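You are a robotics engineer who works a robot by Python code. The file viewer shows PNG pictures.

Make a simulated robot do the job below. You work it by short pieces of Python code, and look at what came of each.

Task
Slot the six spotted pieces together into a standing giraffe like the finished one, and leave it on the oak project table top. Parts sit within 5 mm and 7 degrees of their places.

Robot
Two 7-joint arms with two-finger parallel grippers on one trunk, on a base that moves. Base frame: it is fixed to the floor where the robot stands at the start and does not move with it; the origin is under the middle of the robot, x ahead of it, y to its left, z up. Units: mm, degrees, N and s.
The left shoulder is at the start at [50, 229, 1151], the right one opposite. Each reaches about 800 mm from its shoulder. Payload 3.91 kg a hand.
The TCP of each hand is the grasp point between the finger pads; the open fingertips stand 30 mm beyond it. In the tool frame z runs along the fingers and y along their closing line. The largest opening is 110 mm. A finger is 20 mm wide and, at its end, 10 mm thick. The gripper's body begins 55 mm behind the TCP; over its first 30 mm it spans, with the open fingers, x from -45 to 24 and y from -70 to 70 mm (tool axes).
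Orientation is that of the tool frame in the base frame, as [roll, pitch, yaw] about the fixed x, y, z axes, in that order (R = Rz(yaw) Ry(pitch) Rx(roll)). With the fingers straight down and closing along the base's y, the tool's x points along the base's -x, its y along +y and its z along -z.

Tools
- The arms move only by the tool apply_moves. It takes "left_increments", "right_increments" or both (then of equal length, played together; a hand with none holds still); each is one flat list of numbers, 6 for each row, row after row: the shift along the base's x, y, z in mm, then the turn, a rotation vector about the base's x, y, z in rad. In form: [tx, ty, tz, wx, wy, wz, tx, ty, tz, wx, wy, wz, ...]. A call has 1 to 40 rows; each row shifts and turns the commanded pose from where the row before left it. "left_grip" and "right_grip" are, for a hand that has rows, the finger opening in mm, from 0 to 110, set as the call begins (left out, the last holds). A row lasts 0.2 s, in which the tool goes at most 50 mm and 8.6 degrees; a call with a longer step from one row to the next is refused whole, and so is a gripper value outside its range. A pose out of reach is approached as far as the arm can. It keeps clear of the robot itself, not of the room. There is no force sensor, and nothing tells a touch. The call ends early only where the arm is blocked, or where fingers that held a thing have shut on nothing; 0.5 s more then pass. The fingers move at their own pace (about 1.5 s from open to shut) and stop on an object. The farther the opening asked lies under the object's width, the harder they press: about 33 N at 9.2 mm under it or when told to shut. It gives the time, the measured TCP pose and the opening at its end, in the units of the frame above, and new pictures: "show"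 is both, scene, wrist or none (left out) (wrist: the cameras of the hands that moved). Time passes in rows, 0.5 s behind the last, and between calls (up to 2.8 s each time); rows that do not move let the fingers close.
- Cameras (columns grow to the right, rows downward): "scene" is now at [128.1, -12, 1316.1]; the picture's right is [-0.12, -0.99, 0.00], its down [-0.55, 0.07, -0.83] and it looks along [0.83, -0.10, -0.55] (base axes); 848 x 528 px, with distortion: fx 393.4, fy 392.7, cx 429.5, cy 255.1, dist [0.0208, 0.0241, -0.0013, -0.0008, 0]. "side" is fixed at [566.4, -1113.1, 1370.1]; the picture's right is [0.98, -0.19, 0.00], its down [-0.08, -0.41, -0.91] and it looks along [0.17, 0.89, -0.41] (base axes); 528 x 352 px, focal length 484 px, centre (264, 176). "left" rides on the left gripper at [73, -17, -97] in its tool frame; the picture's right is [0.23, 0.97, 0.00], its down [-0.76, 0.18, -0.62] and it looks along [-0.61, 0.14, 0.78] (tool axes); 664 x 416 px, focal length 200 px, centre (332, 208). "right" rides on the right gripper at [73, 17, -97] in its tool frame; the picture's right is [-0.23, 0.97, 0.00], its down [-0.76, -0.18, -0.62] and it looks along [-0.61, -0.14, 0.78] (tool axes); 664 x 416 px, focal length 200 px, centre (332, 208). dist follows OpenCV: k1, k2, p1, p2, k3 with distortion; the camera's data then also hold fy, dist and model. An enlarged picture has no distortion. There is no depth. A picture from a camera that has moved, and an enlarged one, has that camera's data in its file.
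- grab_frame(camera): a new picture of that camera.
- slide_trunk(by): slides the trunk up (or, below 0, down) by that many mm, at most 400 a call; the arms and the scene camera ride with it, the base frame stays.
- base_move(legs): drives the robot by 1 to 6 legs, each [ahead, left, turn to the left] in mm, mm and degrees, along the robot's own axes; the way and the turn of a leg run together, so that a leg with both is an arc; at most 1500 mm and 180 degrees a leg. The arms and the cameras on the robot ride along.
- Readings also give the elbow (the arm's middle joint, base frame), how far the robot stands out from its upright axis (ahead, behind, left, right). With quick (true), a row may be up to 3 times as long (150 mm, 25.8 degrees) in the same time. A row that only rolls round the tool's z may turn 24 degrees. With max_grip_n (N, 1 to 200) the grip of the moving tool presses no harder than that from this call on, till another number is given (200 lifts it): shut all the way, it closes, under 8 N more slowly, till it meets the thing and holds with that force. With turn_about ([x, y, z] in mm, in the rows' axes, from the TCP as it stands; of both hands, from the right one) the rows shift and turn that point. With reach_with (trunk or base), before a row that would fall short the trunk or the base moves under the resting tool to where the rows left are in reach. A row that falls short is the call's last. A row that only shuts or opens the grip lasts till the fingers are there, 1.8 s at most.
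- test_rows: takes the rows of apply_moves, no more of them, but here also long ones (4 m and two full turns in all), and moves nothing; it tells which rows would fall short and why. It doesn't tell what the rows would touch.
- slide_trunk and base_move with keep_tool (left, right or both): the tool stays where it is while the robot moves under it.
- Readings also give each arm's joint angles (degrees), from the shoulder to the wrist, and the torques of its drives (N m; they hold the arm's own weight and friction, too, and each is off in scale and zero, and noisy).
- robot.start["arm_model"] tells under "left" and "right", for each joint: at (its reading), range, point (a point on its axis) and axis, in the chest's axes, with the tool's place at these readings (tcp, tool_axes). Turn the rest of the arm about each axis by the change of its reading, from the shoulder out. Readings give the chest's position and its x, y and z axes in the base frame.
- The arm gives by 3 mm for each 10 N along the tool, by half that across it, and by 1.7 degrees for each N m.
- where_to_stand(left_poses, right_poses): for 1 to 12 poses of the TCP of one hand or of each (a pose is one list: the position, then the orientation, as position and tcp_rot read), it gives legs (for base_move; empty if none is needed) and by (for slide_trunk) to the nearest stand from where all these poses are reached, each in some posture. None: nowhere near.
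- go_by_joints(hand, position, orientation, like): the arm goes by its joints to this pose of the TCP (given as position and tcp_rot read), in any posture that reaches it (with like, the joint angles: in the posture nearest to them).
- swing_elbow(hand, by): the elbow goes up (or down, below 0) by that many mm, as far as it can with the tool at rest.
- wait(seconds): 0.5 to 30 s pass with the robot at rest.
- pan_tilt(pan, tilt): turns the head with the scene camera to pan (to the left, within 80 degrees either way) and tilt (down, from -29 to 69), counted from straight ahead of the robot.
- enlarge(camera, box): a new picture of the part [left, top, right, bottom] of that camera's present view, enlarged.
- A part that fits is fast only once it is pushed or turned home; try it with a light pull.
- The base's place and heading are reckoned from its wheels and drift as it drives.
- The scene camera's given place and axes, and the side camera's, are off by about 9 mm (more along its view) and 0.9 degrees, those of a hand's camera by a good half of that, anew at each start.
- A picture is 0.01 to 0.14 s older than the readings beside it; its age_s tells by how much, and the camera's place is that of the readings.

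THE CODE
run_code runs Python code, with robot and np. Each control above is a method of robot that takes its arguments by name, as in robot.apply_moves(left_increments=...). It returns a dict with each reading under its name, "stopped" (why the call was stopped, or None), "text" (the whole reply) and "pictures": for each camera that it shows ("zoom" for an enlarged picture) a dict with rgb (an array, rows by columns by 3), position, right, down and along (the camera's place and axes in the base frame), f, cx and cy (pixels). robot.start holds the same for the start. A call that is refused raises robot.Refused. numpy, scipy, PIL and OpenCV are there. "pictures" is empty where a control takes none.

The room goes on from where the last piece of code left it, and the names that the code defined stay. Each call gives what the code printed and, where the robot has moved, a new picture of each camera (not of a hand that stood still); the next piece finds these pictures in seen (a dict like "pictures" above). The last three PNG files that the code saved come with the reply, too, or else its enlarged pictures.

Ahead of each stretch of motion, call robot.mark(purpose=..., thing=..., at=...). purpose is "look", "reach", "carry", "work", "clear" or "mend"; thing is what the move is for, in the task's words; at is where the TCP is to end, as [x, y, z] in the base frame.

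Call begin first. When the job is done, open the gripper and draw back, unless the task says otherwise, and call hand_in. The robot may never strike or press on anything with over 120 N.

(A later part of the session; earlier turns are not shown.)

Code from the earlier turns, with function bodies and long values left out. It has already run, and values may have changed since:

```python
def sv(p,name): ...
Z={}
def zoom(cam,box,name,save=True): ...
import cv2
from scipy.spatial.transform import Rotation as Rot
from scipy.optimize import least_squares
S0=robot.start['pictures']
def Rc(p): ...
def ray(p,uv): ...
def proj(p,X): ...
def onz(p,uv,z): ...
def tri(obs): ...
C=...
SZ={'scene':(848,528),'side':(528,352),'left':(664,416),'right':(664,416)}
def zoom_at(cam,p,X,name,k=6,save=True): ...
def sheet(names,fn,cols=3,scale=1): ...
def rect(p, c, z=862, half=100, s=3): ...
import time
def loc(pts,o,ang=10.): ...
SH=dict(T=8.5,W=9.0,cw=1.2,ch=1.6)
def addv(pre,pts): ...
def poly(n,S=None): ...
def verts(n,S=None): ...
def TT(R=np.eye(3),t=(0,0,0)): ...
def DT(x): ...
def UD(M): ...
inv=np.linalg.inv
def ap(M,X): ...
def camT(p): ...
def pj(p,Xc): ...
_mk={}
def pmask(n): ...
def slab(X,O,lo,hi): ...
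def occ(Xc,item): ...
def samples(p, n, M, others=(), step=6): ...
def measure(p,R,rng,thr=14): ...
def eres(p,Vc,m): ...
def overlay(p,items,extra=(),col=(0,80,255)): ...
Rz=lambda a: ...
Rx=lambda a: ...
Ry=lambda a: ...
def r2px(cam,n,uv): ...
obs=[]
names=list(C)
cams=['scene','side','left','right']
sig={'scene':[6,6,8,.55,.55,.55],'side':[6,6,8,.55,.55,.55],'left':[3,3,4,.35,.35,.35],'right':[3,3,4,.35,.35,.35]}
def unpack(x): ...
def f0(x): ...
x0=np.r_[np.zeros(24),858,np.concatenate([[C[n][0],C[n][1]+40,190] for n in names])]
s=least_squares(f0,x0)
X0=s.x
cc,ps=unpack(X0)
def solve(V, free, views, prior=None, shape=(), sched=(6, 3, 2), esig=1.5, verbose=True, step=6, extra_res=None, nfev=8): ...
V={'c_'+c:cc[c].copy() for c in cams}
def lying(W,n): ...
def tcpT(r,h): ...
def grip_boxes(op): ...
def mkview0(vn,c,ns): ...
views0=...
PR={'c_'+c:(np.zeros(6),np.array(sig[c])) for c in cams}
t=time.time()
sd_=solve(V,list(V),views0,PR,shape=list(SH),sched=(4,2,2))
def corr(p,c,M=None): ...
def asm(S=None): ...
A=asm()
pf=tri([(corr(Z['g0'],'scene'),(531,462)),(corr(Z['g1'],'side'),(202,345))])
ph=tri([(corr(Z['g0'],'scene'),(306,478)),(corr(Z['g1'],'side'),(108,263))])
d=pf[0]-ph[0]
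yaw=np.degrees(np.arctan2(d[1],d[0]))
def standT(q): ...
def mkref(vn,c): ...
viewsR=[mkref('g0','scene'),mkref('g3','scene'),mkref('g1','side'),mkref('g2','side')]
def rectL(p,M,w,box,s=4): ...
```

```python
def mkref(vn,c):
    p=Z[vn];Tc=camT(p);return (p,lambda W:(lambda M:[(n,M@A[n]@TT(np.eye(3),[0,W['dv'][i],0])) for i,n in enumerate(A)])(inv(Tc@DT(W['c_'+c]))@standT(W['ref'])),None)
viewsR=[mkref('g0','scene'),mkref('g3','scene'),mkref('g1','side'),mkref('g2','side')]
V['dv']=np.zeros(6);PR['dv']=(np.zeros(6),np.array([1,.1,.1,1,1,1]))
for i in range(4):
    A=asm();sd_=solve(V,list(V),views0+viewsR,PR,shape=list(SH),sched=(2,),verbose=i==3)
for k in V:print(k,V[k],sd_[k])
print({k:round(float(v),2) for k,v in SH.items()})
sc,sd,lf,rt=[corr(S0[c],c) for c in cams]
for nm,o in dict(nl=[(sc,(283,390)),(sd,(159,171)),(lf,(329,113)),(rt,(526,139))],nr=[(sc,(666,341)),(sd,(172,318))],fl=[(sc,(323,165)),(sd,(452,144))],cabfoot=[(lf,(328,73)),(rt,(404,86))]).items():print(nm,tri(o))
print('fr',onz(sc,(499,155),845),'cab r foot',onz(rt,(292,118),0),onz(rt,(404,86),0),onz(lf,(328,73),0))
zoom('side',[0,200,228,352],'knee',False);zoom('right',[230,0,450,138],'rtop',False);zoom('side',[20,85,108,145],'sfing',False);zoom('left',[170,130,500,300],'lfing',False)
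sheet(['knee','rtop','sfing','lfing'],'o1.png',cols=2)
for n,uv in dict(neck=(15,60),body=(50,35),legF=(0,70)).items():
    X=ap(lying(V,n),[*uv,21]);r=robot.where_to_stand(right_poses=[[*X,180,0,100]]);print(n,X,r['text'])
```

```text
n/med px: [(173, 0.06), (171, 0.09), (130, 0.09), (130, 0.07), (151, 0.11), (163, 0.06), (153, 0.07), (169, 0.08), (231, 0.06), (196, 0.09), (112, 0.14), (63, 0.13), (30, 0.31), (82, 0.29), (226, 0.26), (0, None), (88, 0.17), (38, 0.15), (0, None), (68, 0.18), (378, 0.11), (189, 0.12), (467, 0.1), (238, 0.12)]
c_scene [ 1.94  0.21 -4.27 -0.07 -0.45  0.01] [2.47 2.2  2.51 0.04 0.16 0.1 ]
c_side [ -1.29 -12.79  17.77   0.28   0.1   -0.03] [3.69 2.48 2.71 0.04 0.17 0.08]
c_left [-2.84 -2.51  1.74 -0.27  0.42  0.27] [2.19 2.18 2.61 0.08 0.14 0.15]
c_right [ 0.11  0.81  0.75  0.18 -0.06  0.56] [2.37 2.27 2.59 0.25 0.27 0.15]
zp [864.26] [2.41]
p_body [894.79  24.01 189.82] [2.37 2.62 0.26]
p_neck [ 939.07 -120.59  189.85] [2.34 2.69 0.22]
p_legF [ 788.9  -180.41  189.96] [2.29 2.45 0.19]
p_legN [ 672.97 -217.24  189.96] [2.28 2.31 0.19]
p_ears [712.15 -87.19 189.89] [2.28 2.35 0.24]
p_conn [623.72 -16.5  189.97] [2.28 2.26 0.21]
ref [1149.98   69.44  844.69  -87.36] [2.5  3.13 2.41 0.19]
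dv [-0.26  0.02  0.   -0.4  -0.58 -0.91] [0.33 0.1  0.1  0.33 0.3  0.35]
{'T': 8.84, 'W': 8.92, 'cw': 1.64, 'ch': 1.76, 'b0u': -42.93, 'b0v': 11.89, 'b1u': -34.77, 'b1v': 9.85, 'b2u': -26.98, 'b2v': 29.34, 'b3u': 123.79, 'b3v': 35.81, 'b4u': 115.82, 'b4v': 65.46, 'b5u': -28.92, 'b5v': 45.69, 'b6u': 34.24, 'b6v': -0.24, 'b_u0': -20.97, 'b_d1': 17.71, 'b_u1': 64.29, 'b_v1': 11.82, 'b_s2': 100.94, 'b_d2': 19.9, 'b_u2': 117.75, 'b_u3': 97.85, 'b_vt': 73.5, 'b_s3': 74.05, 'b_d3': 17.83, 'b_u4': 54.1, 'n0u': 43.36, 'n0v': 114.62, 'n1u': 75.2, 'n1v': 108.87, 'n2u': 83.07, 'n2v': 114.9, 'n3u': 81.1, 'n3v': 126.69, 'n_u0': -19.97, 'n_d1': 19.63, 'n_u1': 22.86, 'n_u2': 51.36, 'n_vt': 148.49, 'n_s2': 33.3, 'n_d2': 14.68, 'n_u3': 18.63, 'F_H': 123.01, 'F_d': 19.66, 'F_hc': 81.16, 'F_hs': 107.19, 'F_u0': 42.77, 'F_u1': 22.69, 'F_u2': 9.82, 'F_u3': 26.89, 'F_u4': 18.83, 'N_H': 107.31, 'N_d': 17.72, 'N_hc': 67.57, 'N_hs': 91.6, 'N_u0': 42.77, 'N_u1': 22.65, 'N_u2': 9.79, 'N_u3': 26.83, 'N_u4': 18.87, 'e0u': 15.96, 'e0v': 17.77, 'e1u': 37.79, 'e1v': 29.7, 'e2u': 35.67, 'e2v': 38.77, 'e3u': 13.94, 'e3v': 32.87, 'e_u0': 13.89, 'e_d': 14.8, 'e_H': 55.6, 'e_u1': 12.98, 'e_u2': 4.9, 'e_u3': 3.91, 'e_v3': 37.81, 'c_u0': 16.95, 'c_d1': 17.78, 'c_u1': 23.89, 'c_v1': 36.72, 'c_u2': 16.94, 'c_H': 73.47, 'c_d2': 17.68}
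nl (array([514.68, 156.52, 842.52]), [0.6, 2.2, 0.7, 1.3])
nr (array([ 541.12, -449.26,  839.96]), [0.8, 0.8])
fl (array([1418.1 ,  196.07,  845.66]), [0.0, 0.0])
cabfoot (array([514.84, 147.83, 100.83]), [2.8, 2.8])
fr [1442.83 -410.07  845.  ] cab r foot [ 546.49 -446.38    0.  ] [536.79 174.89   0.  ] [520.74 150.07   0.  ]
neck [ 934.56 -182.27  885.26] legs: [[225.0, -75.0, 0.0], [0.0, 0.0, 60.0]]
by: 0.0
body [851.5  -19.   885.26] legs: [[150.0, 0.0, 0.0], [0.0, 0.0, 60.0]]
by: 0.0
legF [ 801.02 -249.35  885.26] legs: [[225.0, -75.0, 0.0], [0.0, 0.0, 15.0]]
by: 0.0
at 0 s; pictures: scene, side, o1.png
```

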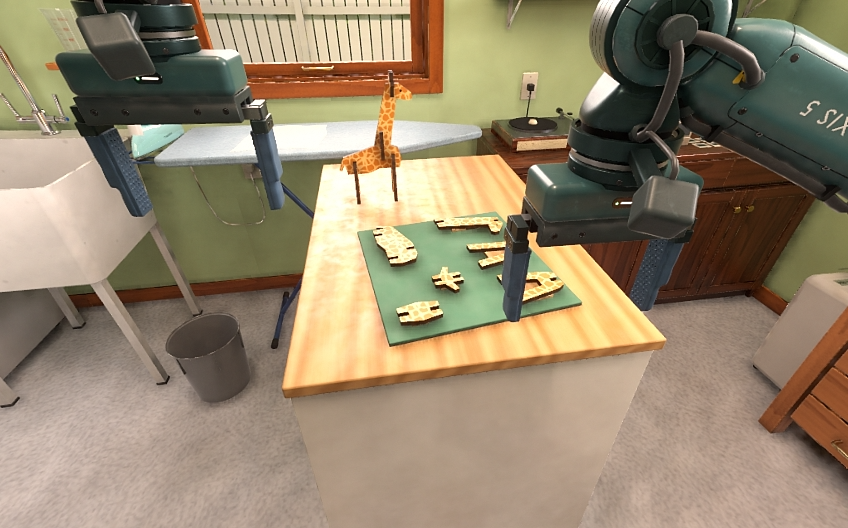

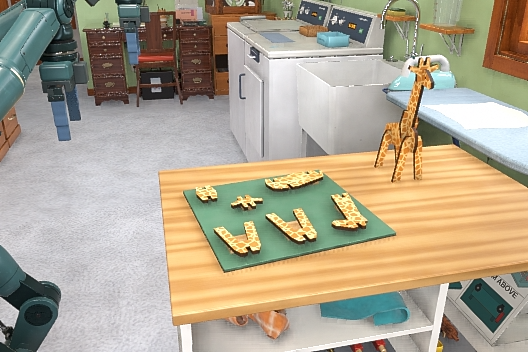

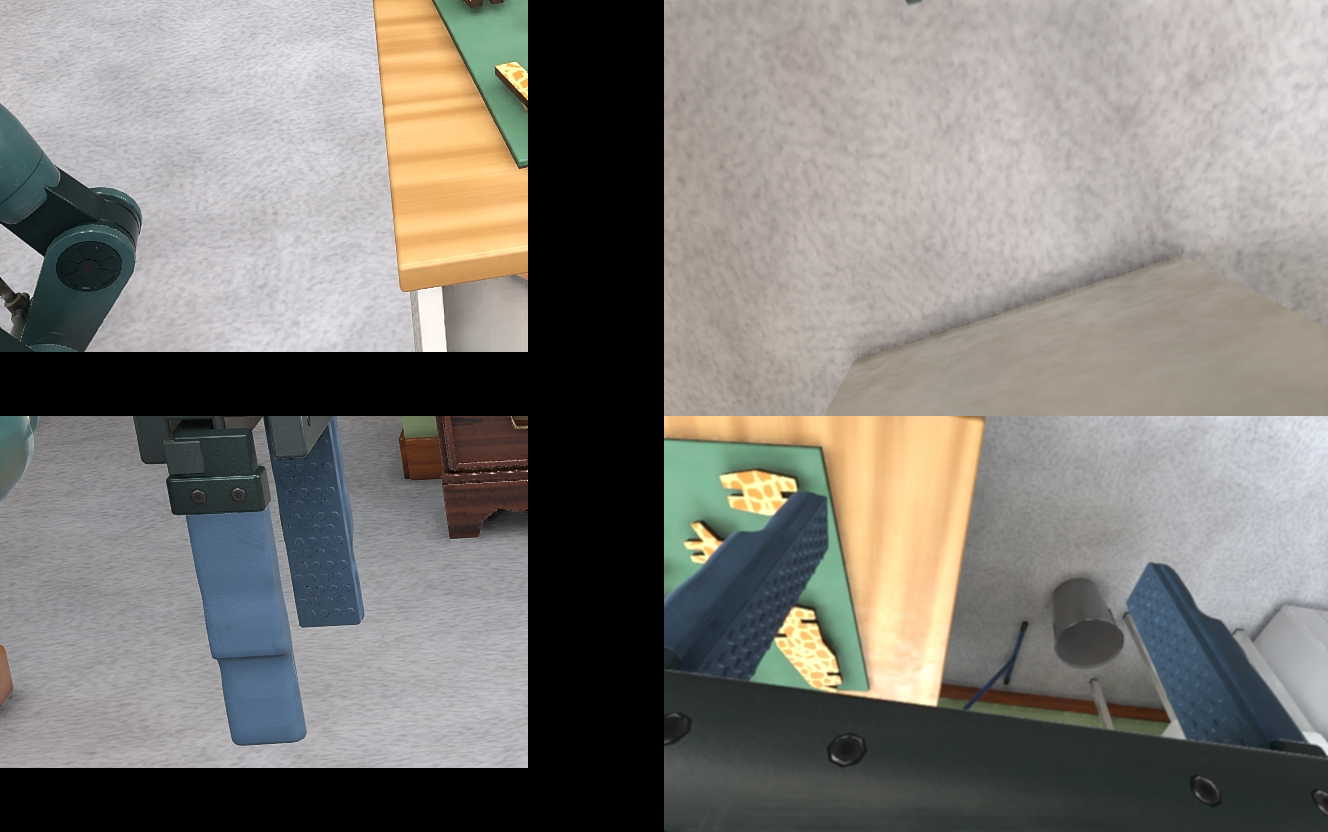

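```python
AM=robot.start['arm_model']
def skew(a): return np.array([[0,-a[2],a[1]],[a[2],0,-a[0]],[-a[1],a[0],0]])
class Arm:
    def __init__(s,h):
        m=AM[h];s.q0=np.array(m['at']);s.lim=np.array(m['range']);s.p=np.array(m['point']);s.a=np.array(m['axis']);s.a/=np.linalg.norm(s.a,axis=1)[:,None]
        s.K=[skew(a) for a in s.a];s.K2=[k@k for k in s.K];s.M=TT(np.array(m['tool_axes']).T,m['tcp'])
    def fk(s,q,full=False):
        R=np.eye(3);t=np.zeros(3);P=np.zeros((7,3));Ax=np.zeros((7,3));d=np.radians(q-s.q0)
        for i in range(7):
            P[i]=R@s.p[i]+t;Ax[i]=R@s.a[i]
            R=R@(np.eye(3)+np.sin(d[i])*s.K[i]+(1-np.cos(d[i]))*s.K2[i]);t=P[i]-R@s.p[i]
        M=TT(R,t)@s.M
        return (M,P,Ax) if full else M
    def margin(s,q): return np.minimum(q-s.lim[:,0],s.lim[:,1]-q)
    def ik(s,Mt,q,n=60,null=True):
        q=np.array(q,float)
        for it in range(n):
            M,P,Ax=s.fk(q,True)
            e=np.r_[(Mt[:3,3]-M[:3,3])/300,cv2.Rodrigues(Mt[:3,:3]@M[:3,:3].T)[0].ravel()]
            J=np.r_[np.cross(Ax,M[:3,3]-P).T/300,Ax.T];Ji=J.T@inv(J@J.T+1e-3*np.eye(6));dq=Ji@e
            if null and it<n-8:
                g=np.exp(-(q-s.lim[:,0])/15)-np.exp(-(s.lim[:,1]-q)/15);dq+=(np.eye(7)-Ji@J)@g*0.4
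            elif np.linalg.norm(e)<1e-3: break
            m=abs(dq).max();dq*=min(1,0.4/max(m,1e-9))
            q=np.clip(q+np.degrees(dq),s.lim[:,0],s.lim[:,1])
        return q,np.linalg.norm(e)*300
AR={h:Arm(h) for h in('left','right')}
a=AR['right']
for q4 in (2,10,20,30,45):
    q=a.q0.copy();q[3]=q4;M,P,Ax=a.fk(q,True);print(q4,np.linalg.norm(P[5]-P[1]))
print(a.fk(np.zeros(7),True))
ZT=845.
def graspT(n,tilt,cam=1,c=None,ang=None,depth=3.5):
    # tool pose in the piece frame. d: in-plane direction the tool leans toward; cam=+1: camera on that side
    dflt={'legN':((0,58),-90),'legF':((0,66),-90),'conn':((0,50),-90),'ears':((0,48),-90),'neck':((14.5,60),-102.4),'body':((38.5,35),200)}[n]
    c=np.array(dflt[0] if c is None else c,float);an=np.radians(dflt[1] if ang is None else ang);t=np.radians(tilt)
    d=np.array([np.cos(an),np.sin(an),0]);w=np.array([0,0,1.])
    z=d*np.sin(t)-w*np.cos(t);x=(d*np.cos(t)+w*np.sin(t))*cam;y=np.cross(z,x)
    # finger axis passes through c at the mid plane; lowest tip corner 'depth' below the bottom face
    s=(4.5+depth-10*abs(np.sin(t)))/np.cos(t)
    return TT(np.c_[x,y,z],np.r_[c,0]+z*(s-30))
def chestT(b,h=1150): return TT(Rz(b[2]),[b[0],b[1],h])
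def best(arm,Mt,seeds):
    out=[]
    for s_ in seeds:
        q,e=arm.ik(Mt,s_)
        if e<2: out.append((arm.margin(q).min(),q))
    return sorted(out,key=lambda x:-x[0])
seeds=[a.q0,np.array([40,30,-30,90,0,0,0.]),np.array([60,40,-60,80,100,-60,70.]),np.array([60,40,-60,80,-80,60,100.]),np.array([60,40,-60,80,90,60,-70.])]
G=standT([610,65,ZT,8]);b=(230,-60,30)
for n,tl in (('legF',35),('legN',35),('body',0),('conn',35),('neck',35),('ears',35)):
    for cm in (1,-1):
        g=graspT(n,tl,cm);Mp=lying(V,n)@g;Md=G@A[n]@(TT(Ry(180)) if n not in('body','neck') else np.eye(4))@g
        print(n,cm,'place',Md[:3,3],Md[:3,2])
        for nm,M in(('  pick',Mp),('  place',Md)):
            print(nm,[(round(m),q.round().astype(int).tolist()) for m,q in best(a,inv(chestT(b))@M,seeds)[:3]])
```

```text
2 610.5546561624
10 611.1189981734823
20 607.6397840969745
30 599.5373548984894
45 578.8597107419637
(array([[  -1.  ,    0.  ,    0.  ,   50.24],
       [   0.  ,    1.  ,   -0.  , -228.98],
       [  -0.  ,   -0.  ,   -1.  , -799.95],
       [   0.  ,    0.  ,    0.  ,    1.  ]]), array([[  50.  , -164.6 ,    0.  ],
       [  50.  , -229.  ,    0.  ],
       [  49.96, -229.02,  -93.02],
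       [  70.08, -229.08, -310.02],
       [  50.12, -229.09, -406.  ],
       [  50.19, -229.05, -609.95],
       [  50.21, -229.06, -664.95]]), array([[ 0., -1.,  0.],
       [-1.,  0., -0.],
       [ 0.,  0., -1.],
       [ 0., -1.,  0.],
       [ 0., -0., -1.],
       [-0., -1.,  0.],
       [ 0., -0., -1.]]))
legF 1 place [687.92  75.95 926.88] [ 0.81  0.11 -0.57]
  pick [(52, [65, 89, -84, 88, -53, 63, -86]), (51, [53, 89, -72, 88, -53, 64, -86]), (51, [31, 88, -49, 88, -54, 64, -85])]
  place [(21, [103, 16, -126, 119, -139, 93, -44]), (20, [13, -3, -35, 119, 141, 95, -139]), (18, [14, -1, -37, 119, -38, -97, 43])]
legF -1 place [687.92  75.95 926.88] [ 0.81  0.11 -0.57]
  pick [(51, [38, 88, -56, 88, -54, 64, 95]), (38, [28, 88, -46, 88, 126, -64, -85]), (36, [73, 89, -93, 88, 128, -63, -86])]
  place [(21, [101, 18, -124, 119, -140, 94, 134]), (18, [97, 20, -120, 119, 37, -97, -50])]
legN 1 place [587.91  61.9  918.62] [ 0.81  0.11 -0.57]
  pick [(32, [28, 111, -67, 112, -36, 45, -100]), (32, [38, 110, -73, 112, -41, 47, -96]), (32, [52, 109, -83, 112, -48, 50, -91])]
  place [(16, [-2, -7, -48, 128, 124, 97, -137]), (16, [107, -2, -129, 128, -125, 99, -22]), (16, [-2, -7, -47, 128, -56, -96, 43])]
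legN -1 place [587.91  61.9  918.62] [ 0.81  0.11 -0.57]
  pick [(32, [36, 110, -72, 112, -40, 47, 83]), (32, [60, 109, -90, 112, 129, -53, -89]), (29, [1, 118, -51, 112, -15, 39, 62])]
  place [(15, [106, -1, -128, 128, 54, -100, -23]), (11, [102, 2, -126, 128, -129, 104, 154])]
body 1 place [651.19  48.57 951.91] [-0.14  0.99 -0.  ]
  pick [(37, [88, 39, -101, 68, -87, 78, 30]), (37, [88, 39, -101, 68, -87, 78, 30]), (35, [86, 39, -97, 68, -89, 80, 30])]
  place [(29, [35, 64, -65, 115, 3, 23, 124]), (29, [60, 66, -94, 115, 32, 26, 99]), (29, [2, 39, -16, 115, 115, -42, -2])]
body -1 place [651.19  48.57 951.91] [-0.14  0.99 -0.  ]
  pick [(34, [85, 39, -95, 68, 89, -81, 30]), (31, [80, 39, -87, 68, 84, -84, 30]), (22, [86, 39, -98, 68, -89, 80, -150])]
  place [(29, [51, 66, -84, 115, 23, 25, -73]), (29, [18, 58, -42, 115, -28, 26, -29]), (29, [8, 49, -27, 115, -50, 32, -12])]
conn 1 place [ 661.3    72.21 1020.42] [ 0.81  0.11 -0.57]
  pick [(13, [41, 82, -63, 131, 87, -46, 152]), (13, [37, 81, -58, 131, -93, 47, -28]), (13, [37, 81, -59, 131, -93, 47, -28])]
  place [(17, [117, 17, -119, 127, 57, -95, 133]), (17, [120, 15, -122, 127, -121, 92, -45]), (7, [20, -14, -35, 127, -47, -108, 26])]
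conn -1 place [ 661.3    72.21 1020.42] [ 0.81  0.11 -0.57]
  pick [(13, [37, 81, -59, 131, 87, -47, -28]), (13, [47, 82, -69, 131, 88, -45, -28]), (13, [41, 82, -63, 131, -93, 46, 152])]
  place [(17, [119, 16, -120, 127, 58, -93, -46]), (17, [128, 10, -128, 127, 63, -84, -40]), (17, [119, 16, -120, 127, -122, 93, 134])]
neck 1 place [ 704.17   55.71 1066.25] [-0.24  0.79 -0.56]
  pick [(46, [65, 64, -71, 56, -63, 69, -75]), (46, [65, 64, -71, 56, -63, 69, -75]), (43, [58, 62, -59, 56, -70, 72, -74])]
  place [(35, [61, 56, -48, 109, 108, -62, -18]), (35, [73, 60, -64, 109, 116, -55, -22]), (35, [84, 62, -79, 109, 122, -50, -25])]
neck -1 place [ 704.17   55.71 1066.25] [-0.24  0.79 -0.56]
  pick [(51, [79, 64, -95, 56, -50, 64, 101]), (44, [62, 63, -65, 56, -66, 71, 105]), (42, [57, 62, -56, 56, 109, -73, -74])]
  place [(35, [75, 61, -67, 109, -63, 54, -22]), (35, [73, 60, -65, 109, -64, 55, -22]), (35, [92, 62, -89, 109, -53, 46, -28])]
ears 1 place [ 694.27   76.84 1173.71] [ 0.81  0.11 -0.57]
  pick [(31, [41, 87, -60, 113, 111, -51, 122]), (31, [32, 87, -50, 113, -70, 51, -58]), (31, [33, 87, -52, 113, -70, 51, -58])]
  place [(24, [135, 25, -110, 117, -106, 91, -71]), (24, [134, 25, -109, 117, 74, -91, 109])]
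ears -1 place [ 694.27   76.84 1173.71] [ 0.81  0.11 -0.57]
  pick [(31, [17, 85, -35, 113, 109, -53, -57]), (31, [32, 87, -51, 113, 110, -51, -58]), (31, [55, 87, -75, 113, 111, -50, -59])]
  place [(24, [135, 25, -110, 117, -106, 91, 109]), (24, [135, 25, -110, 117, 74, -91, -71]), (24, [135, 25, -110, 117, 74, -91, -71])]
at 0 s; pictures: none, as the robot has not moved
```

```python
kn=corr(Z['knee'],'side');o,d=ray(kn,(137,250));print('knee front',[ (o+d*(y-o[1])/d[1]).round() for y in(-80,-40,0)])
GR={'legF':dict(tilt=15,cam=1,c=(0,70)),'legN':dict(tilt=15,cam=1,c=(0,62)),'body':dict(tilt=0,cam=-1),'conn':dict(tilt=25,cam=1,c=(0,33)),'neck':dict(tilt=20,cam=-1,c=(13.2,54)),'ears':dict(tilt=15,cam=1,c=(0,49))}
def placeT(G,n): return G@A[n]@(TT(Ry(180)) if n not in('body','neck') else np.eye(4))
def plan(b,G,GR=GR,h=1150):
    out=[]
    for n,kw in GR.items():
        g=graspT(n,**kw)
        for nm,M in(('pick',lying(V,n)@g),('place',placeT(G,n)@g)):
            Mt=inv(chestT(b,h))@M;bs=None
            for j7 in(-80,80):
                q,e=a.ik(Mt,[80,50,-85,95,-70,70,j7],n=40)
                m=a.margin(q).min() if e<2 and q[5]>0 else -e
                if bs is None or m>bs[0]:bs=(m,q)
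            out.append((n,nm,bs[0],bs[1]))
    return out
for gx,ph in((670,10),(700,12)):
    G=standT([gx,60+(gx-600)*.176,ZT,ph])
    for y in(-60,-130,-200):
        for th in(22,30):
            o=plan((225,y,th),G);print(gx,y,th,[int(x[2]) for x in o])
```

```text
knee front [array([261., -80., 605.]), array([249., -40., 574.]), array([236.,   0., 544.])]
670 -60 22 [42, 7, 27, 9, 14, 51, 20, 22, 41, 57, 34, 28]
670 -60 30 [44, 7, 23, 5, 20, 44, 13, 20, 43, 49, 28, 23]
670 -130 22 [43, 10, 25, 10, 10, 58, 27, 23, 38, 56, 39, 27]
670 -130 30 [45, 12, 19, 9, 20, 50, 20, 24, 45, 56, 31, 25]
670 -200 22 [44, 8, 26, 4, -23, 47, 36, 13, 29, 44, 46, 15]
670 -200 30 [45, 13, 20, 10, 12, 59, 29, 22, 45, 58, 38, 25]
700 -60 22 [42, 4, 27, 8, 14, 62, 20, 18, 41, 58, 34, 24]
700 -60 30 [44, 4, 23, 5, 20, 53, 13, 17, 43, 60, 28, 24]
700 -130 22 [43, 8, 25, 12, 10, 55, 27, 22, 38, 51, 39, 27]
700 -130 30 [45, 9, 19, 11, 20, 60, 20, 22, 45, 65, 31, 27]
700 -200 22 [44, 9, 26, 6, -23, 42, 36, 15, 29, 37, 46, 16]
700 -200 30 [45, 11, 20, 13, 12, 55, 29, 24, 45, 52, 38, 26]
at 0 s; pictures: none, as the robot has not moved
```

```python
b=(230,-140,28);G=standT([660,70,ZT,12])
for tl in(15,25):
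    GR['legF']['tilt']=GR['legN']['tilt']=tl
    for n,nm,m,q in plan(b,G)[:(4 if tl==15 else 12)]:
        M,P,Ax=a.fk(q,True);Pw=ap(chestT(b),P);print(tl,n,nm,int(m),q.round(),'elbow',Pw[3].round(),'wrist',Pw[5].round())
def pose6(M): return [*M[:3,3].round(1).tolist(),*Rot.from_matrix(M[:3,:3]).as_euler('xyz',degrees=True).round(1).tolist()]
def incs(Ms):
    out=[]
    for M0,M1 in zip(Ms[:-1],Ms[1:]): out+=[*(M1[:3,3]-M0[:3,3]),*Rot.from_matrix(M1[:3,:3]@M0[:3,:3].T).as_rotvec()]
    return [float(x) for x in out]
up=lambda M,d:TT(np.eye(3),[0,0,d])@M
back=lambda M,d:M@TT(np.eye(3),[0,0,-d])
Bi=inv(chestT(b,0));M0=tcpT(robot.start,'right')
for tl in(15,25):
  for n in('legF','legN'):
    g=graspT(n,**{**GR[n],'tilt':tl});Mp=Bi@lying(V,n)@g;Md=Bi@placeT(G,n)@g
    print(tl,n,robot.test_rows(right_increments=incs([M0,back(Mp,80),Mp,up(Mp,90),up(Md,60),Md,up(back(Md,50),40)]))['text'])
```

```text
15 legF pick 44 [ 77.  73. -88.  96. -83.  70. -51.] elbow [ 613. -524. 1125.] wrist [ 811. -304. 1071.]
15 legF place 11 [  97.   -1. -133.   94. -152.   91.  -44.] elbow [ 644. -155. 1175.] wrist [556.  48. 971.]
15 legN pick 19 [ 66.  90. -82. 124. -89.  65. -40.] elbow [ 544. -583. 1144.] wrist [ 693. -333. 1071.]
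15 legN place 9 [  98.  -11. -134.  106. -144.  105.  -33.] elbow [ 614. -114. 1177.] wrist [458.  27. 963.]
25 legF pick 49 [ 72.  76. -84.  94. -73.  65. -61.] elbow [ 600. -538. 1122.] wrist [ 817. -339. 1060.]
25 legF place 17 [  98.    4. -126.   96. -147.   86.  -52.] elbow [ 657. -178. 1180.] wrist [ 567.   50. 1007.]
25 legN pick 22 [ 62.  94. -82. 121. -78.  55. -53.] elbow [ 525. -594. 1155.] wrist [ 699. -368. 1060.]
25 legN place 16 [ 100.   -5. -128.  108. -139.   99.  -38.] elbow [ 630. -136. 1191.] wrist [469.  29. 998.]
25 body pick 19 [  85.   20.  -97.   49.  -88.   81. -153.] elbow [ 684. -255. 1123.] wrist [ 863.  -17. 1076.]
25 body place 51 [ 51.  44. -71.  92. -13.  29. -37.] elbow [ 641. -408. 1005.] wrist [ 742. -129.  952.]
25 conn pick 22 [  73.   53.  -88.  122. -104.   60.   -3.] elbow [ 663. -437. 1091.] wrist [ 645. -139. 1060.]
25 conn place 25 [ 108.    5. -122.  105. -137.   90.  -53.] elbow [ 649. -187. 1238.] wrist [ 541.   45. 1079.]
25 neck pick 45 [ 81.  47. -90.  54. -74.  69. 123.] elbow [ 678. -404. 1114.] wrist [ 932. -250. 1066.]
25 neck place 57 [ 76.  42. -75.  86. -46.  44. -47.] elbow [ 681. -380. 1095.] wrist [ 803. -106. 1117.]
25 ears pick 33 [ 76.  62. -88. 111. -94.  69. -24.] elbow [ 647. -476. 1111.] wrist [ 730. -190. 1071.]
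25 ears place 27 [ 125.    9. -116.  102. -132.   88.  -67.] elbow [ 624. -225. 1320.] wrist [ 563.   49. 1215.]
15 legF every row is in reach
15 legN every row is in reach
25 legF every row is in reach
25 legN every row is in reach
at 0 s; pictures: scene, side
```

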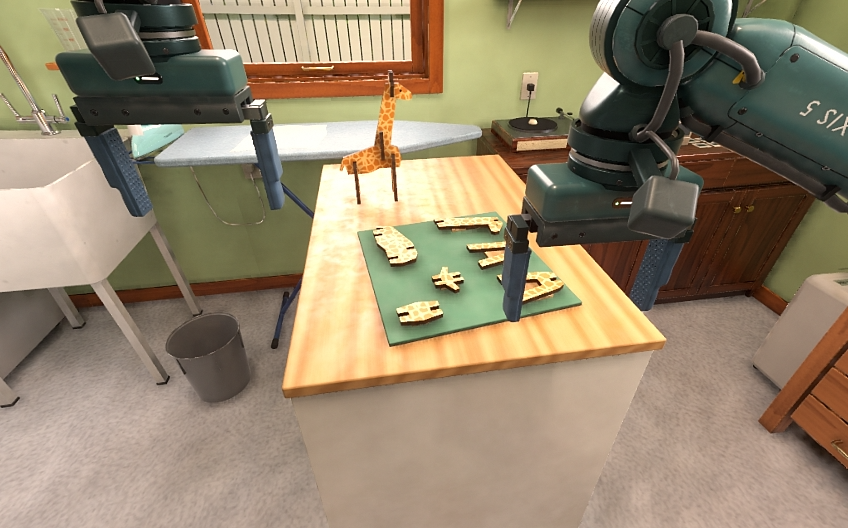

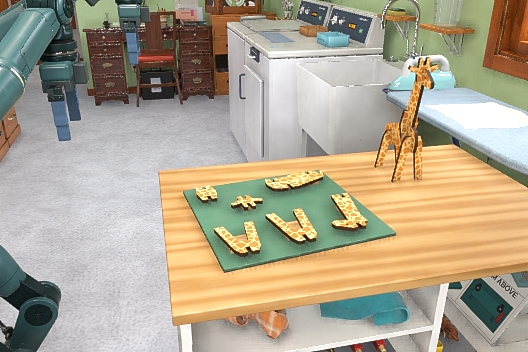

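```python
b=(230,-120,28);Bi=inv(chestT(b,0));GR['legF']['tilt']=GR['legN']['tilt']=18
prev=None
for n in GR:
    g=graspT(n,**GR[n]);Mp=Bi@lying(V,n)@g;Md=Bi@placeT(G,n)@g
    seq=[M0]+([prev] if prev is not None else [])+[back(Mp,80),Mp,up(Mp,90),up(Md,60),Md,up(back(Md,60),30)]
    prev=seq[-1]
    print(n,robot.test_rows(right_increments=incs(seq))['text'])
```

```text
legF every row is in reach
legN every row is in reach
body right hand would fall short: row 5 (row 5: joint 4, 6 at its end (1 is at the shoulder); short by 133.0 mm and 132.0 degrees; another posture of the arm reaches the last pose; with reach_with the robot looks for a place from which the rows are in reach)
conn every row is in reach
neck right hand would fall short: row 2, 3, 4, 5 (row 2: joint 7 at its end (1 is at the shoulder); short by 135.0 mm and 28.0 degrees; another posture of the arm reaches the last pose; with reach_with the robot looks for a place from which the rows are in reach)
ears every row is in reach
at 0 s; pictures: scene, side
```

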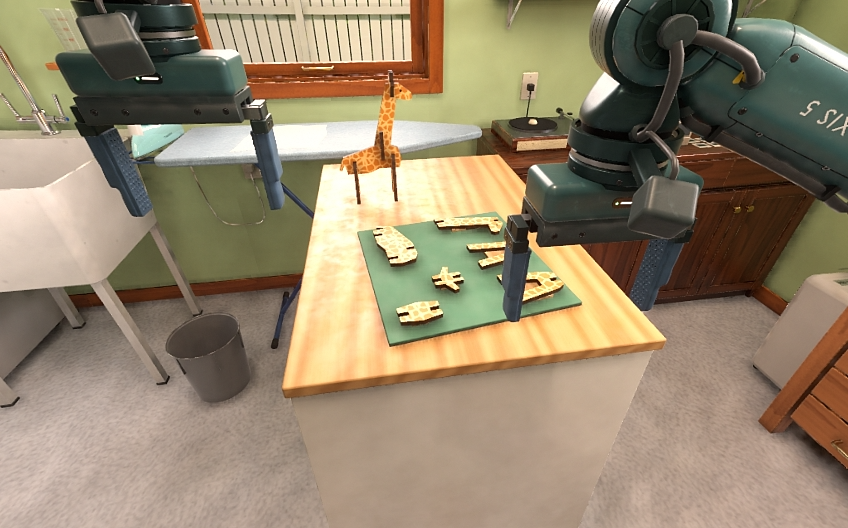

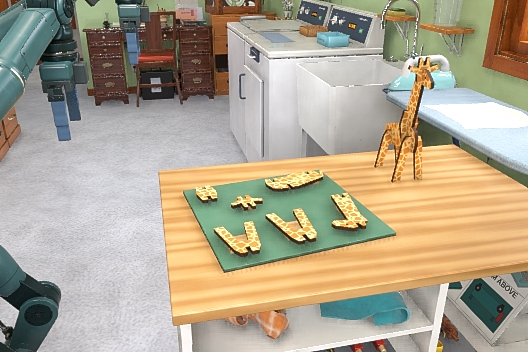

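```python
b=(222,-120,29);th=np.radians(b[2])
Vm=np.array([[np.sin(th),-(1-np.cos(th))],[1-np.cos(th),np.sin(th)]])/th;tw=np.linalg.solve(Vm,b[:2]);print(tw)
zoom('right',[205,140,316,209],'rf1',False);zoom('right',[375,135,486,204],'rf2',False)
gF=graspT('legF',**GR['legF'])
robot.mark(purpose='reach',thing='front leg piece of the giraffe',at=(lying(V,'legF')@gF)[:3,3].round().tolist())
r=robot.base_move(legs=[[float(tw[0]),float(tw[1]),b[2]]]);print(r['text']);LAST=r
```

```text
[ 186.87 -173.61]
clock: 2.3
left_position: [571.1, 252.1, 1175.7]
left_tcp_rot: [-180.0, 0.1, -150.6]
left_opening: 110.1
left_joint angles: [120.7, 30.1, -97.2, 79.7, -65.2, 102.8, -129.2]
left_joint torques: [14.24, -1.37, 5.12, -1.91, -0.03, -0.03, 0.11]
left_elbow: [295.0, 339.1, 1292.1]
right_position: [635.6, -92.4, 1108.6]
right_tcp_rot: [-180.0, -0.1, -150.5]
right_opening: 109.9
right_joint angles: [91.7, 43.9, -62.6, 114.7, -76.0, 115.2, -105.7]
right_joint torques: [10.1, 0.89, 6.02, -2.54, 0.06, -0.04, -0.08]
right_elbow: [684.6, -358.6, 1165.3]
trunk travel left (down, up): [-371.0, 132.0]
robot x, y, heading: [223.6, -125.8, 29.1]
stands out: [536.0, 295.0, 434.0, 500.0]
chest position: [219.8, -122.8, 1149.7]
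chest axes: [[0.871, 0.4912, 0.0001], [-0.4912, 0.871, -0.0003], [-0.0002, 0.0002, 1.0]]
head pan, tilt: [-6.9, 33.4]
at 2 s; pictures: scene, right, left, side, 056_zoom.png, 057_zoom.png
```

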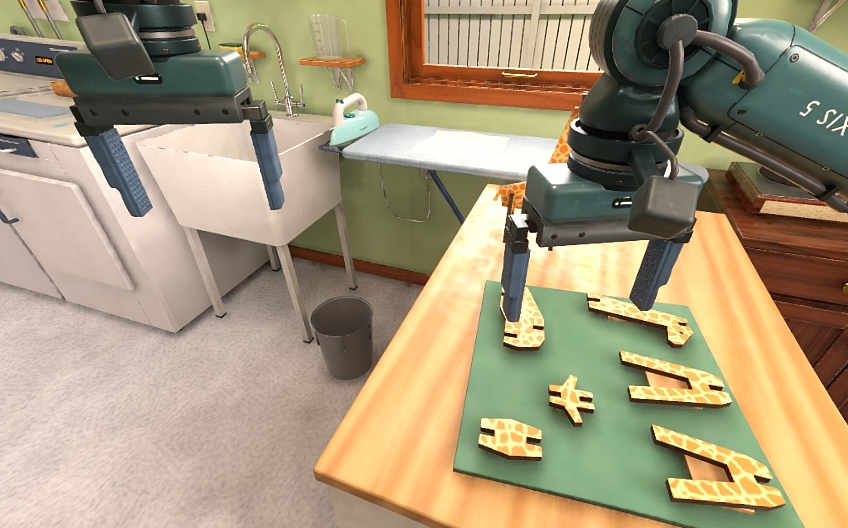

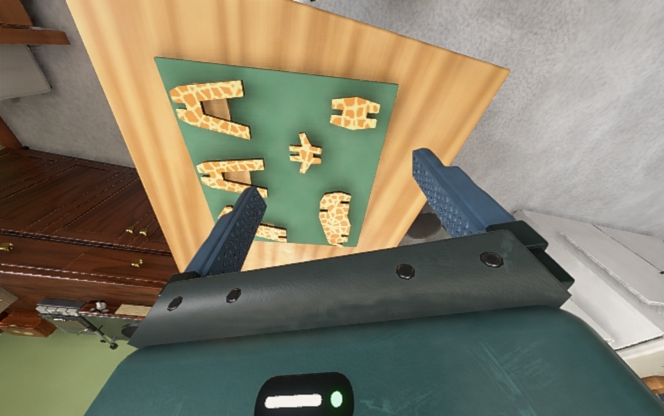

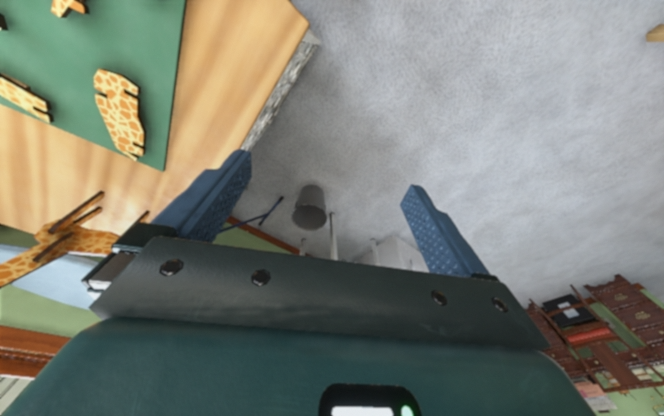

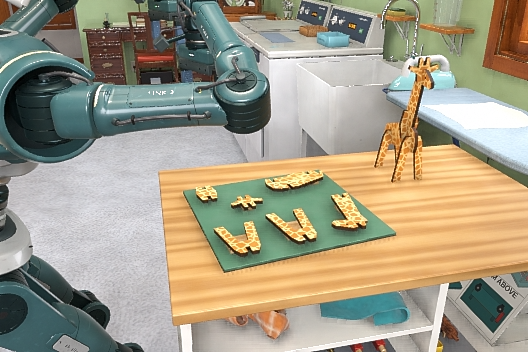

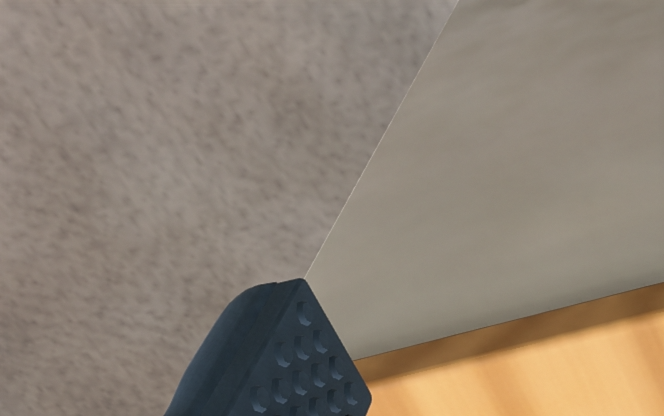

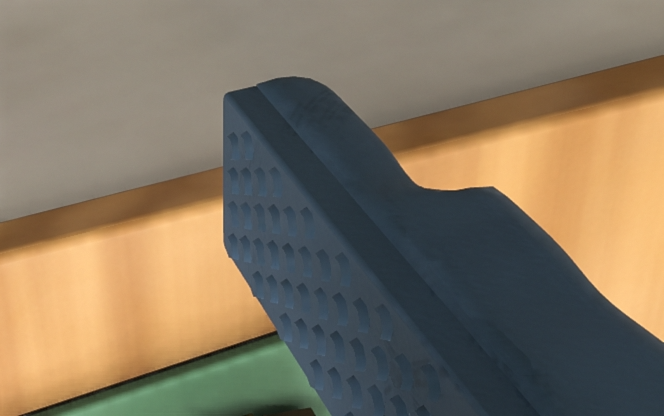

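```python
SHOT={}
def rawpic(c):
    return robot.grab_frame(camera=c)['pictures'][c]
def zbox(cam,p,pts,pad=1.25,kmax=6):
    uv=proj(p,pts);W,H=SZ[cam];lo=np.clip(uv.min(0),0,[W,H]);hi=np.clip(uv.max(0),0,[W,H])
    if (hi-lo).min()<3: return None
    s=min(1,max(1/kmax,(hi[0]-lo[0]+6)*pad/W,(hi[1]-lo[1]+6)*pad/H));w,h=W*s,H*s;c=(lo+hi)/2
    l=min(max(c[0]-w/2,0),W-w);t=min(max(c[1]-h/2,0),H-h)
    return [int(round(l)),int(round(t)),int(round(l+w)),int(round(t+h))]
S1=dict(seen)
for h in('left','right'):
    for st,S in((robot.start,S0),(LAST,S1)): print(h,UD(inv(tcpT(st,h))@camT(S[h])))
print(robot.grab_frame(camera='right').keys())
lst1=[('scene',n) for n in names]+[('right',n) for n in names]+[('left',n) for n in('body','neck')]
for c,n in lst1: zoom(c,zbox(c,corr(S1[c],c),ap(lying(V,n),verts(n))),f's1_{c}_{n}',False)
print(Z['s1_right_body']['position'],S1['right']['position'],Z['s1_right_conn']['position'])
MC={h:inv(tcpT(robot.start,h))@camT(S0[h]) for h in('left','right')}
FP=[('rf1',(10,-55,30),(303,277)),('rf1',(-10,-55,30),(373,400)),('rf2',(10,55,30),(223.5,92)),('rf2',(-10,55,30),(223.5,246))]
for vn,X,uv in FP:
    q=corr(Z[vn],'right',MC['right']@DT(V['c_right']));print(X,uv,proj(q,X),onz(q,uv,30))
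sheet([overlay(Z[f's1_{c}_{n}'],[(n,inv(camT(Z[f's1_{c}_{n}'])@DT(V['c_'+c]))@lying(V,n))]) for c,n in lst1],'o1.png',cols=4,scale=.55)
```

```text
left [ 74.93 -15.   -96.93 -32.54 -25.75  73.78]
left [ 73.9  -17.38 -96.63 -32.48 -25.75  73.77]
right [ 73.5   17.17 -97.47 -27.29 -34.61  98.71]
right [ 70.81  17.91 -97.38 -27.45 -34.59  98.81]
dict_keys(['stopped', 'text', 'taken', 'pictures'])
[ 565.3 -111.6 1206.1] [ 565.3 -111.6 1206.1] [ 565.3 -111.6 1206.1]
(10, -55, 30) (303, 277) [[310.29 262.24]] [  8.25 -56.88  30.  ]
(-10, -55, 30) (373, 400) [[379.34 386.89]] [-11.86 -56.78  30.  ]
(10, 55, 30) (223.5, 92) [[205.42  89.33]] [ 9.21 56.95 30.  ]
(-10, 55, 30) (223.5, 246) [[205.65 244.64]] [-10.7  57.1  30. ]
at 2 s; pictures: o1.png
```

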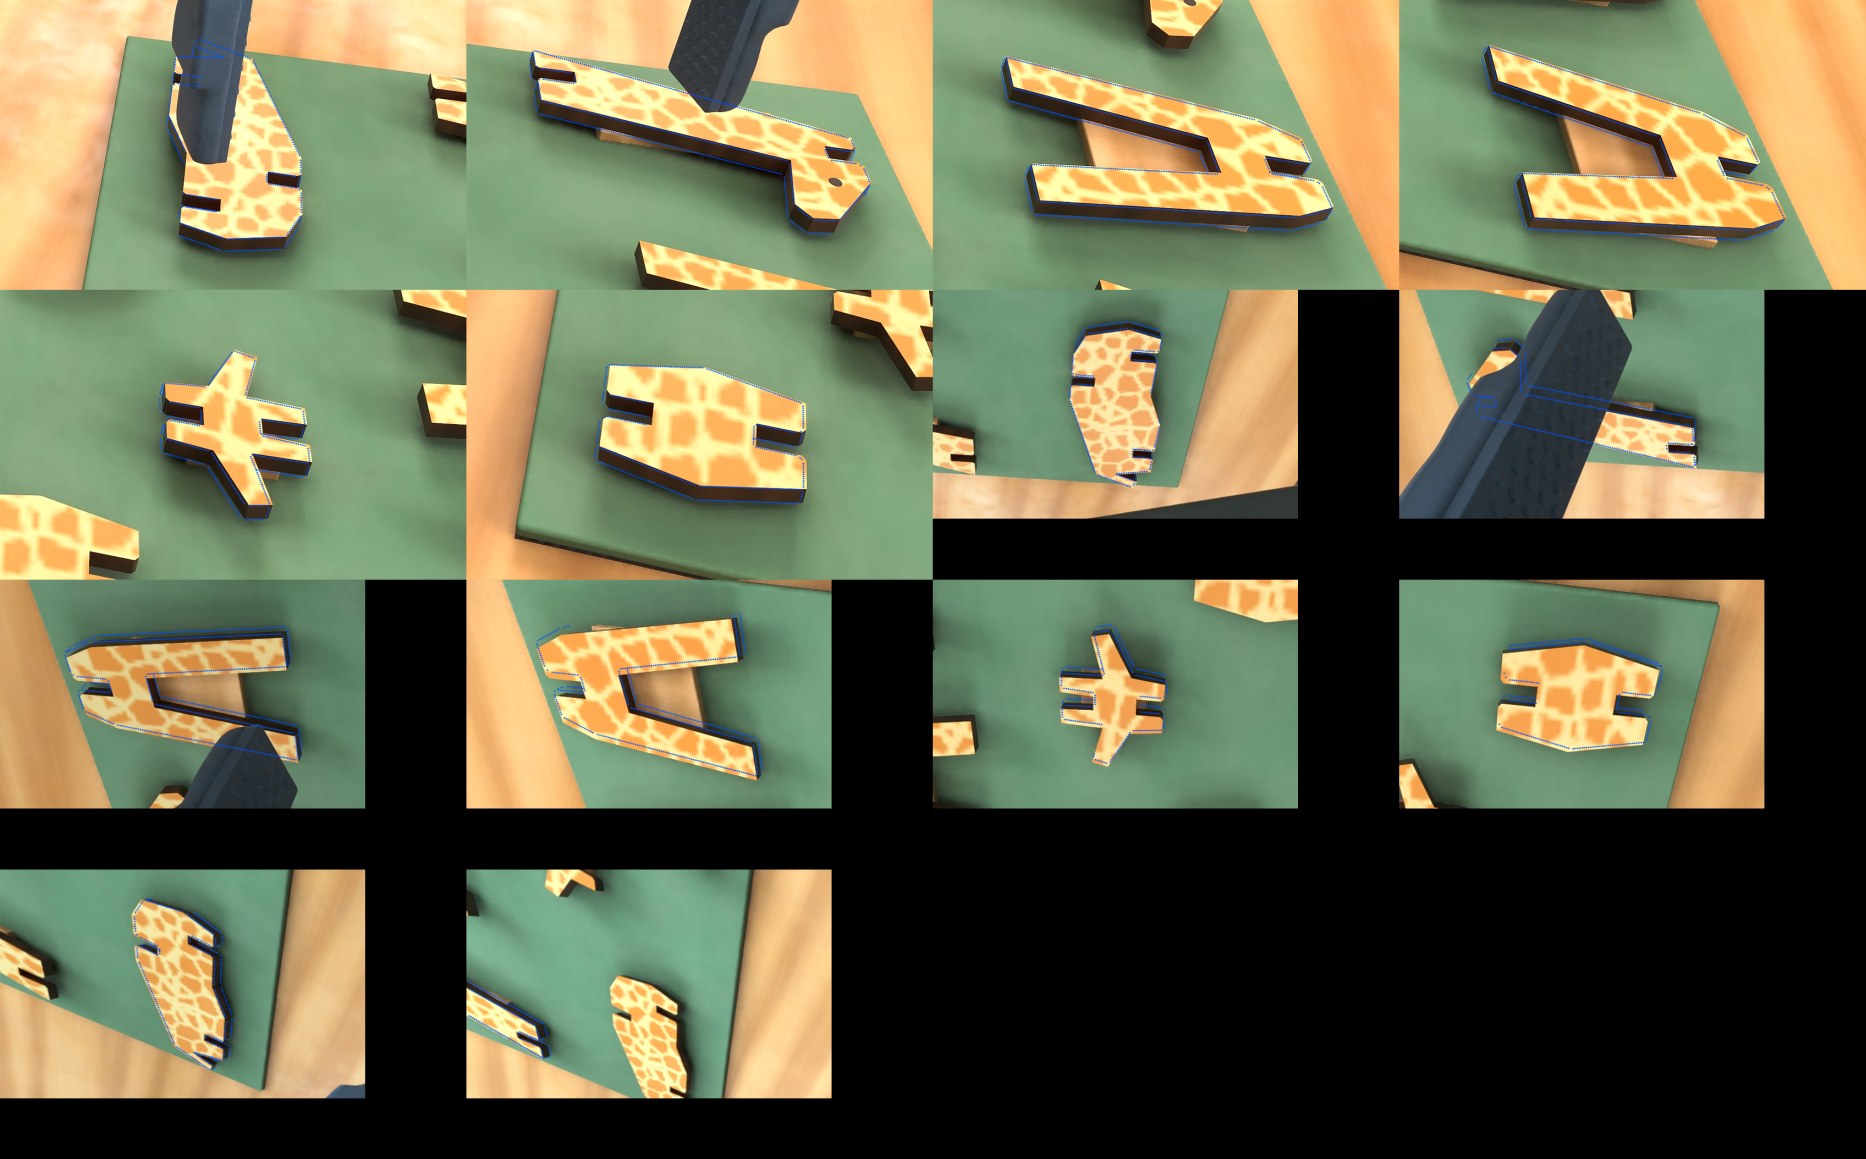

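```python
NS=np.array([1,1,.6,.08,.08,.15])
def noisy(Tc,x): return TT(Rot.from_rotvec(np.radians(x[3:])).as_matrix()@Tc[:3,:3],Tc[:3,3]+x[:3])
def camW(W,Tc,c,sid):
    if c!='side':
        Tc=noisy(Tc,W[f'n_{sid}_{c}'])
        if sid=='s0': Tc=TT(Rz(W['drift'][2]),[*W['drift'][:2],0])@Tc
    return Tc@DT(W['c_'+c])
def mkview(vn,c,sid,fn,st):
    p=Z[vn];Tc=camT(p);k=f'n_{sid}_{c}'
    if c!='side' and k not in V: V[k]=np.zeros(6);PR[k]=(np.zeros(6),NS)
    def items(W):
        Ci=inv(camW(W,Tc,c,sid));return [(n,Ci@M) for n,M in fn(W)]
    def oc(W):
        Ci=inv(camW(W,Tc,c,sid));return [(b,inv(MC[h]@DT(W['c_'+h])) if h==c else Ci@tcpT(st,h)) for h in('left','right') for b in grip_boxes(st[h+'_opening'])]
    return (p,items,oc)
for h,sg in(('left',-1),('right',1)): MC[h][:3,3]=[73,17*sg,-97]
V['drift']=np.zeros(3);PR['drift']=(np.zeros(3),np.array([3,3,.4]))
LY=lambda n:(lambda W:[(n,lying(W,n))])
views0=[mkview(f's0_{c}_{n}',c,'s0',LY(n),robot.start) for c,ns in(('scene',names),('side',names),('left',('body','legF','legN','conn')),('right',('legN','conn'))) for n in ns]
def mkref(vn,c): return mkview(vn,c,'s0',lambda W:(lambda M:[(n,M@A[n]@TT(np.eye(3),[0,W['dv'][i],0])) for i,n in enumerate(A)])(standT(W['ref'])),robot.start)
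viewsR=[mkref('g0','scene'),mkref('g3','scene'),mkref('g1','side'),mkref('g2','side')]
views1=[mkview(f's1_{c}_{n}',c,'s1',LY(n),LAST) for c,n in lst1]
solve(V,['n_s1_scene','n_s1_right','n_s1_left'],views1,PR,sched=(12,6,3))
t=time.time()
for i in range(4):
    A=asm();sd_=solve(V,list(V),views0+viewsR+views1,PR,shape=list(SH),sched=(2,),verbose=i==3)
print(time.time()-t)
for k in V:print(k,V[k],sd_[k])
print({k:round(float(v),2) for k,v in SH.items()})
for vn,X,uv in FP:
    q=corr(Z[vn],'right',MC['right']@DT(V['c_right']));print(X,uv,proj(q,X),onz(q,uv,30))
```

```text
n/med px: [(147, 0.26), (296, 0.11), (524, 0.11), (483, 0.15), (280, 0.2), (256, 0.21), (128, 0.29), (80, 0.26), (318, 0.17), (275, 0.17), (174, 0.25), (205, 0.11), (186, 0.36), (96, 0.49)]
n/med px: [(173, 0.06), (161, 0.09), (120, 0.09), (139, 0.11), (153, 0.13), (160, 0.06), (151, 0.08), (170, 0.08), (230, 0.05), (198, 0.06), (112, 0.13), (63, 0.11), (15, 0.13), (97, 0.36), (227, 0.37), (78, 0.24), (62, 0.17), (64, 0.22), (381, 0.09), (190, 0.15), (465, 0.09), (238, 0.11), (139, 0.1), (293, 0.07), (524, 0.06), (483, 0.06), (279, 0.09), (255, 0.09), (140, 0.16), (84, 0.16), (328, 0.15), (275, 0.14), (175, 0.16), (208, 0.11), (187, 0.34), (97, 0.53)]
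6.623407602310181
c_scene [ 3.3  -0.59 -4.03 -0.1  -0.48  0.03] [2.09 2.05 2.44 0.06 0.17 0.12]
c_side [  1.65 -13.06  20.16   0.31  -0.04  -0.09] [3.66 2.24 2.56 0.03 0.16 0.07]
c_left [-3.53 -2.47  1.09 -0.22  0.43  0.28] [2.   2.01 2.51 0.09 0.15 0.16]
c_right [ 2.12 -0.7  -0.52  0.01 -0.38  0.56] [1.97 1.94 2.44 0.08 0.14 0.15]
zp [865.95] [2.31]
p_body [893.92  22.83 190.08] [2.11 2.34 0.22]
p_neck [ 938.38 -121.24  190.01] [2.12 2.41 0.2 ]
p_legF [ 788.96 -181.35  190.1 ] [2.11 2.19 0.18]
p_legN [ 673.56 -218.48  190.1 ] [2.12 2.08 0.18]
p_ears [712.3  -88.67 190.08] [2.07 2.11 0.18]
p_conn [623.99 -18.47 190.09] [2.06 2.04 0.18]
ref [1148.12   68.83  846.6   -87.21] [2.2  2.8  2.31 0.18]
dv [-0.3   0.    0.02 -0.44 -0.52 -0.73] [0.28 0.09 0.09 0.3  0.24 0.3 ]
drift [ 1.51 -2.53  0.12] [1.24 1.57 0.11]
n_s0_scene [-0.08 -0.08  0.05 -0.01  0.    0.04] [0.84 0.86 0.46 0.06 0.06 0.12]
n_s0_left [-0.18 -0.44  0.11 -0.   -0.01  0.02] [0.86 0.87 0.55 0.07 0.07 0.12]
n_s0_right [ 0.42  0.24  0.08  0.02 -0.01 -0.03] [0.87 0.88 0.55 0.07 0.07 0.12]
n_s1_scene [ 0.02  0.01 -0.03  0.01  0.01 -0.01] [0.84 0.85 0.46 0.06 0.06 0.12]
n_s1_right [-0.39 -0.22 -0.09 -0.02 -0.   -0.09] [0.86 0.87 0.55 0.07 0.07 0.12]
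n_s1_left [ 0.08  0.07 -0.19  0.03  0.02 -0.01] [0.85 0.88 0.56 0.07 0.07 0.12]
{'T': 8.81, 'W': 8.96, 'cw': 1.57, 'ch': 1.62, 'b0u': -42.75, 'b0v': 11.91, 'b1u': -34.62, 'b1v': 9.89, 'b2u': -26.84, 'b2v': 29.09, 'b3u': 123.45, 'b3v': 35.69, 'b4u': 115.52, 'b4v': 65.25, 'b5u': -28.84, 'b5v': 45.59, 'b6u': 34.23, 'b6v': -0.17, 'b_u0': -20.97, 'b_d1': 17.65, 'b_u1': 64.11, 'b_v1': 11.73, 'b_s2': 100.6, 'b_d2': 19.68, 'b_u2': 117.46, 'b_u3': 97.68, 'b_vt': 73.21, 'b_s3': 73.91, 'b_d3': 17.74, 'b_u4': 54.02, 'n0u': 43.27, 'n0v': 114.46, 'n1u': 74.88, 'n1v': 108.55, 'n2u': 82.8, 'n2v': 114.52, 'n3u': 80.82, 'n3v': 126.44, 'n_u0': -19.99, 'n_d1': 19.62, 'n_u1': 22.77, 'n_u2': 51.14, 'n_vt': 148.15, 'n_s2': 33.26, 'n_d2': 14.75, 'n_u3': 18.72, 'F_H': 122.61, 'F_d': 19.71, 'F_hc': 81.0, 'F_hs': 106.8, 'F_u0': 42.58, 'F_u1': 22.62, 'F_u2': 9.82, 'F_u3': 26.76, 'F_u4': 18.78, 'N_H': 106.84, 'N_d': 17.73, 'N_hc': 67.2, 'N_hs': 91.13, 'N_u0': 42.58, 'N_u1': 22.61, 'N_u2': 9.81, 'N_u3': 26.72, 'N_u4': 18.79, 'e0u': 15.9, 'e0v': 17.77, 'e1u': 37.66, 'e1v': 29.64, 'e2u': 35.57, 'e2v': 38.64, 'e3u': 13.9, 'e3v': 32.75, 'e_u0': 13.9, 'e_d': 14.79, 'e_H': 55.4, 'e_u1': 12.93, 'e_u2': 4.86, 'e_u3': 3.89, 'e_v3': 37.67, 'c_u0': 16.86, 'c_d1': 17.74, 'c_u1': 23.79, 'c_v1': 36.61, 'c_u2': 16.87, 'c_H': 73.19, 'c_d2': 17.76}
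(10, -55, 30) (303, 277) [[303.87 270.92]] [  9.21 -55.52  30.  ]
(-10, -55, 30) (373, 400) [[373.58 393.99]] [-10.93 -55.52  30.  ]
(10, 55, 30) (223.5, 92) [[193.84  99.09]] [10.06 58.19 30.  ]
(-10, 55, 30) (223.5, 246) [[195.54 253.11]] [-9.8  58.28 30.  ]
at 2 s; pictures: none, as the robot has not moved
```

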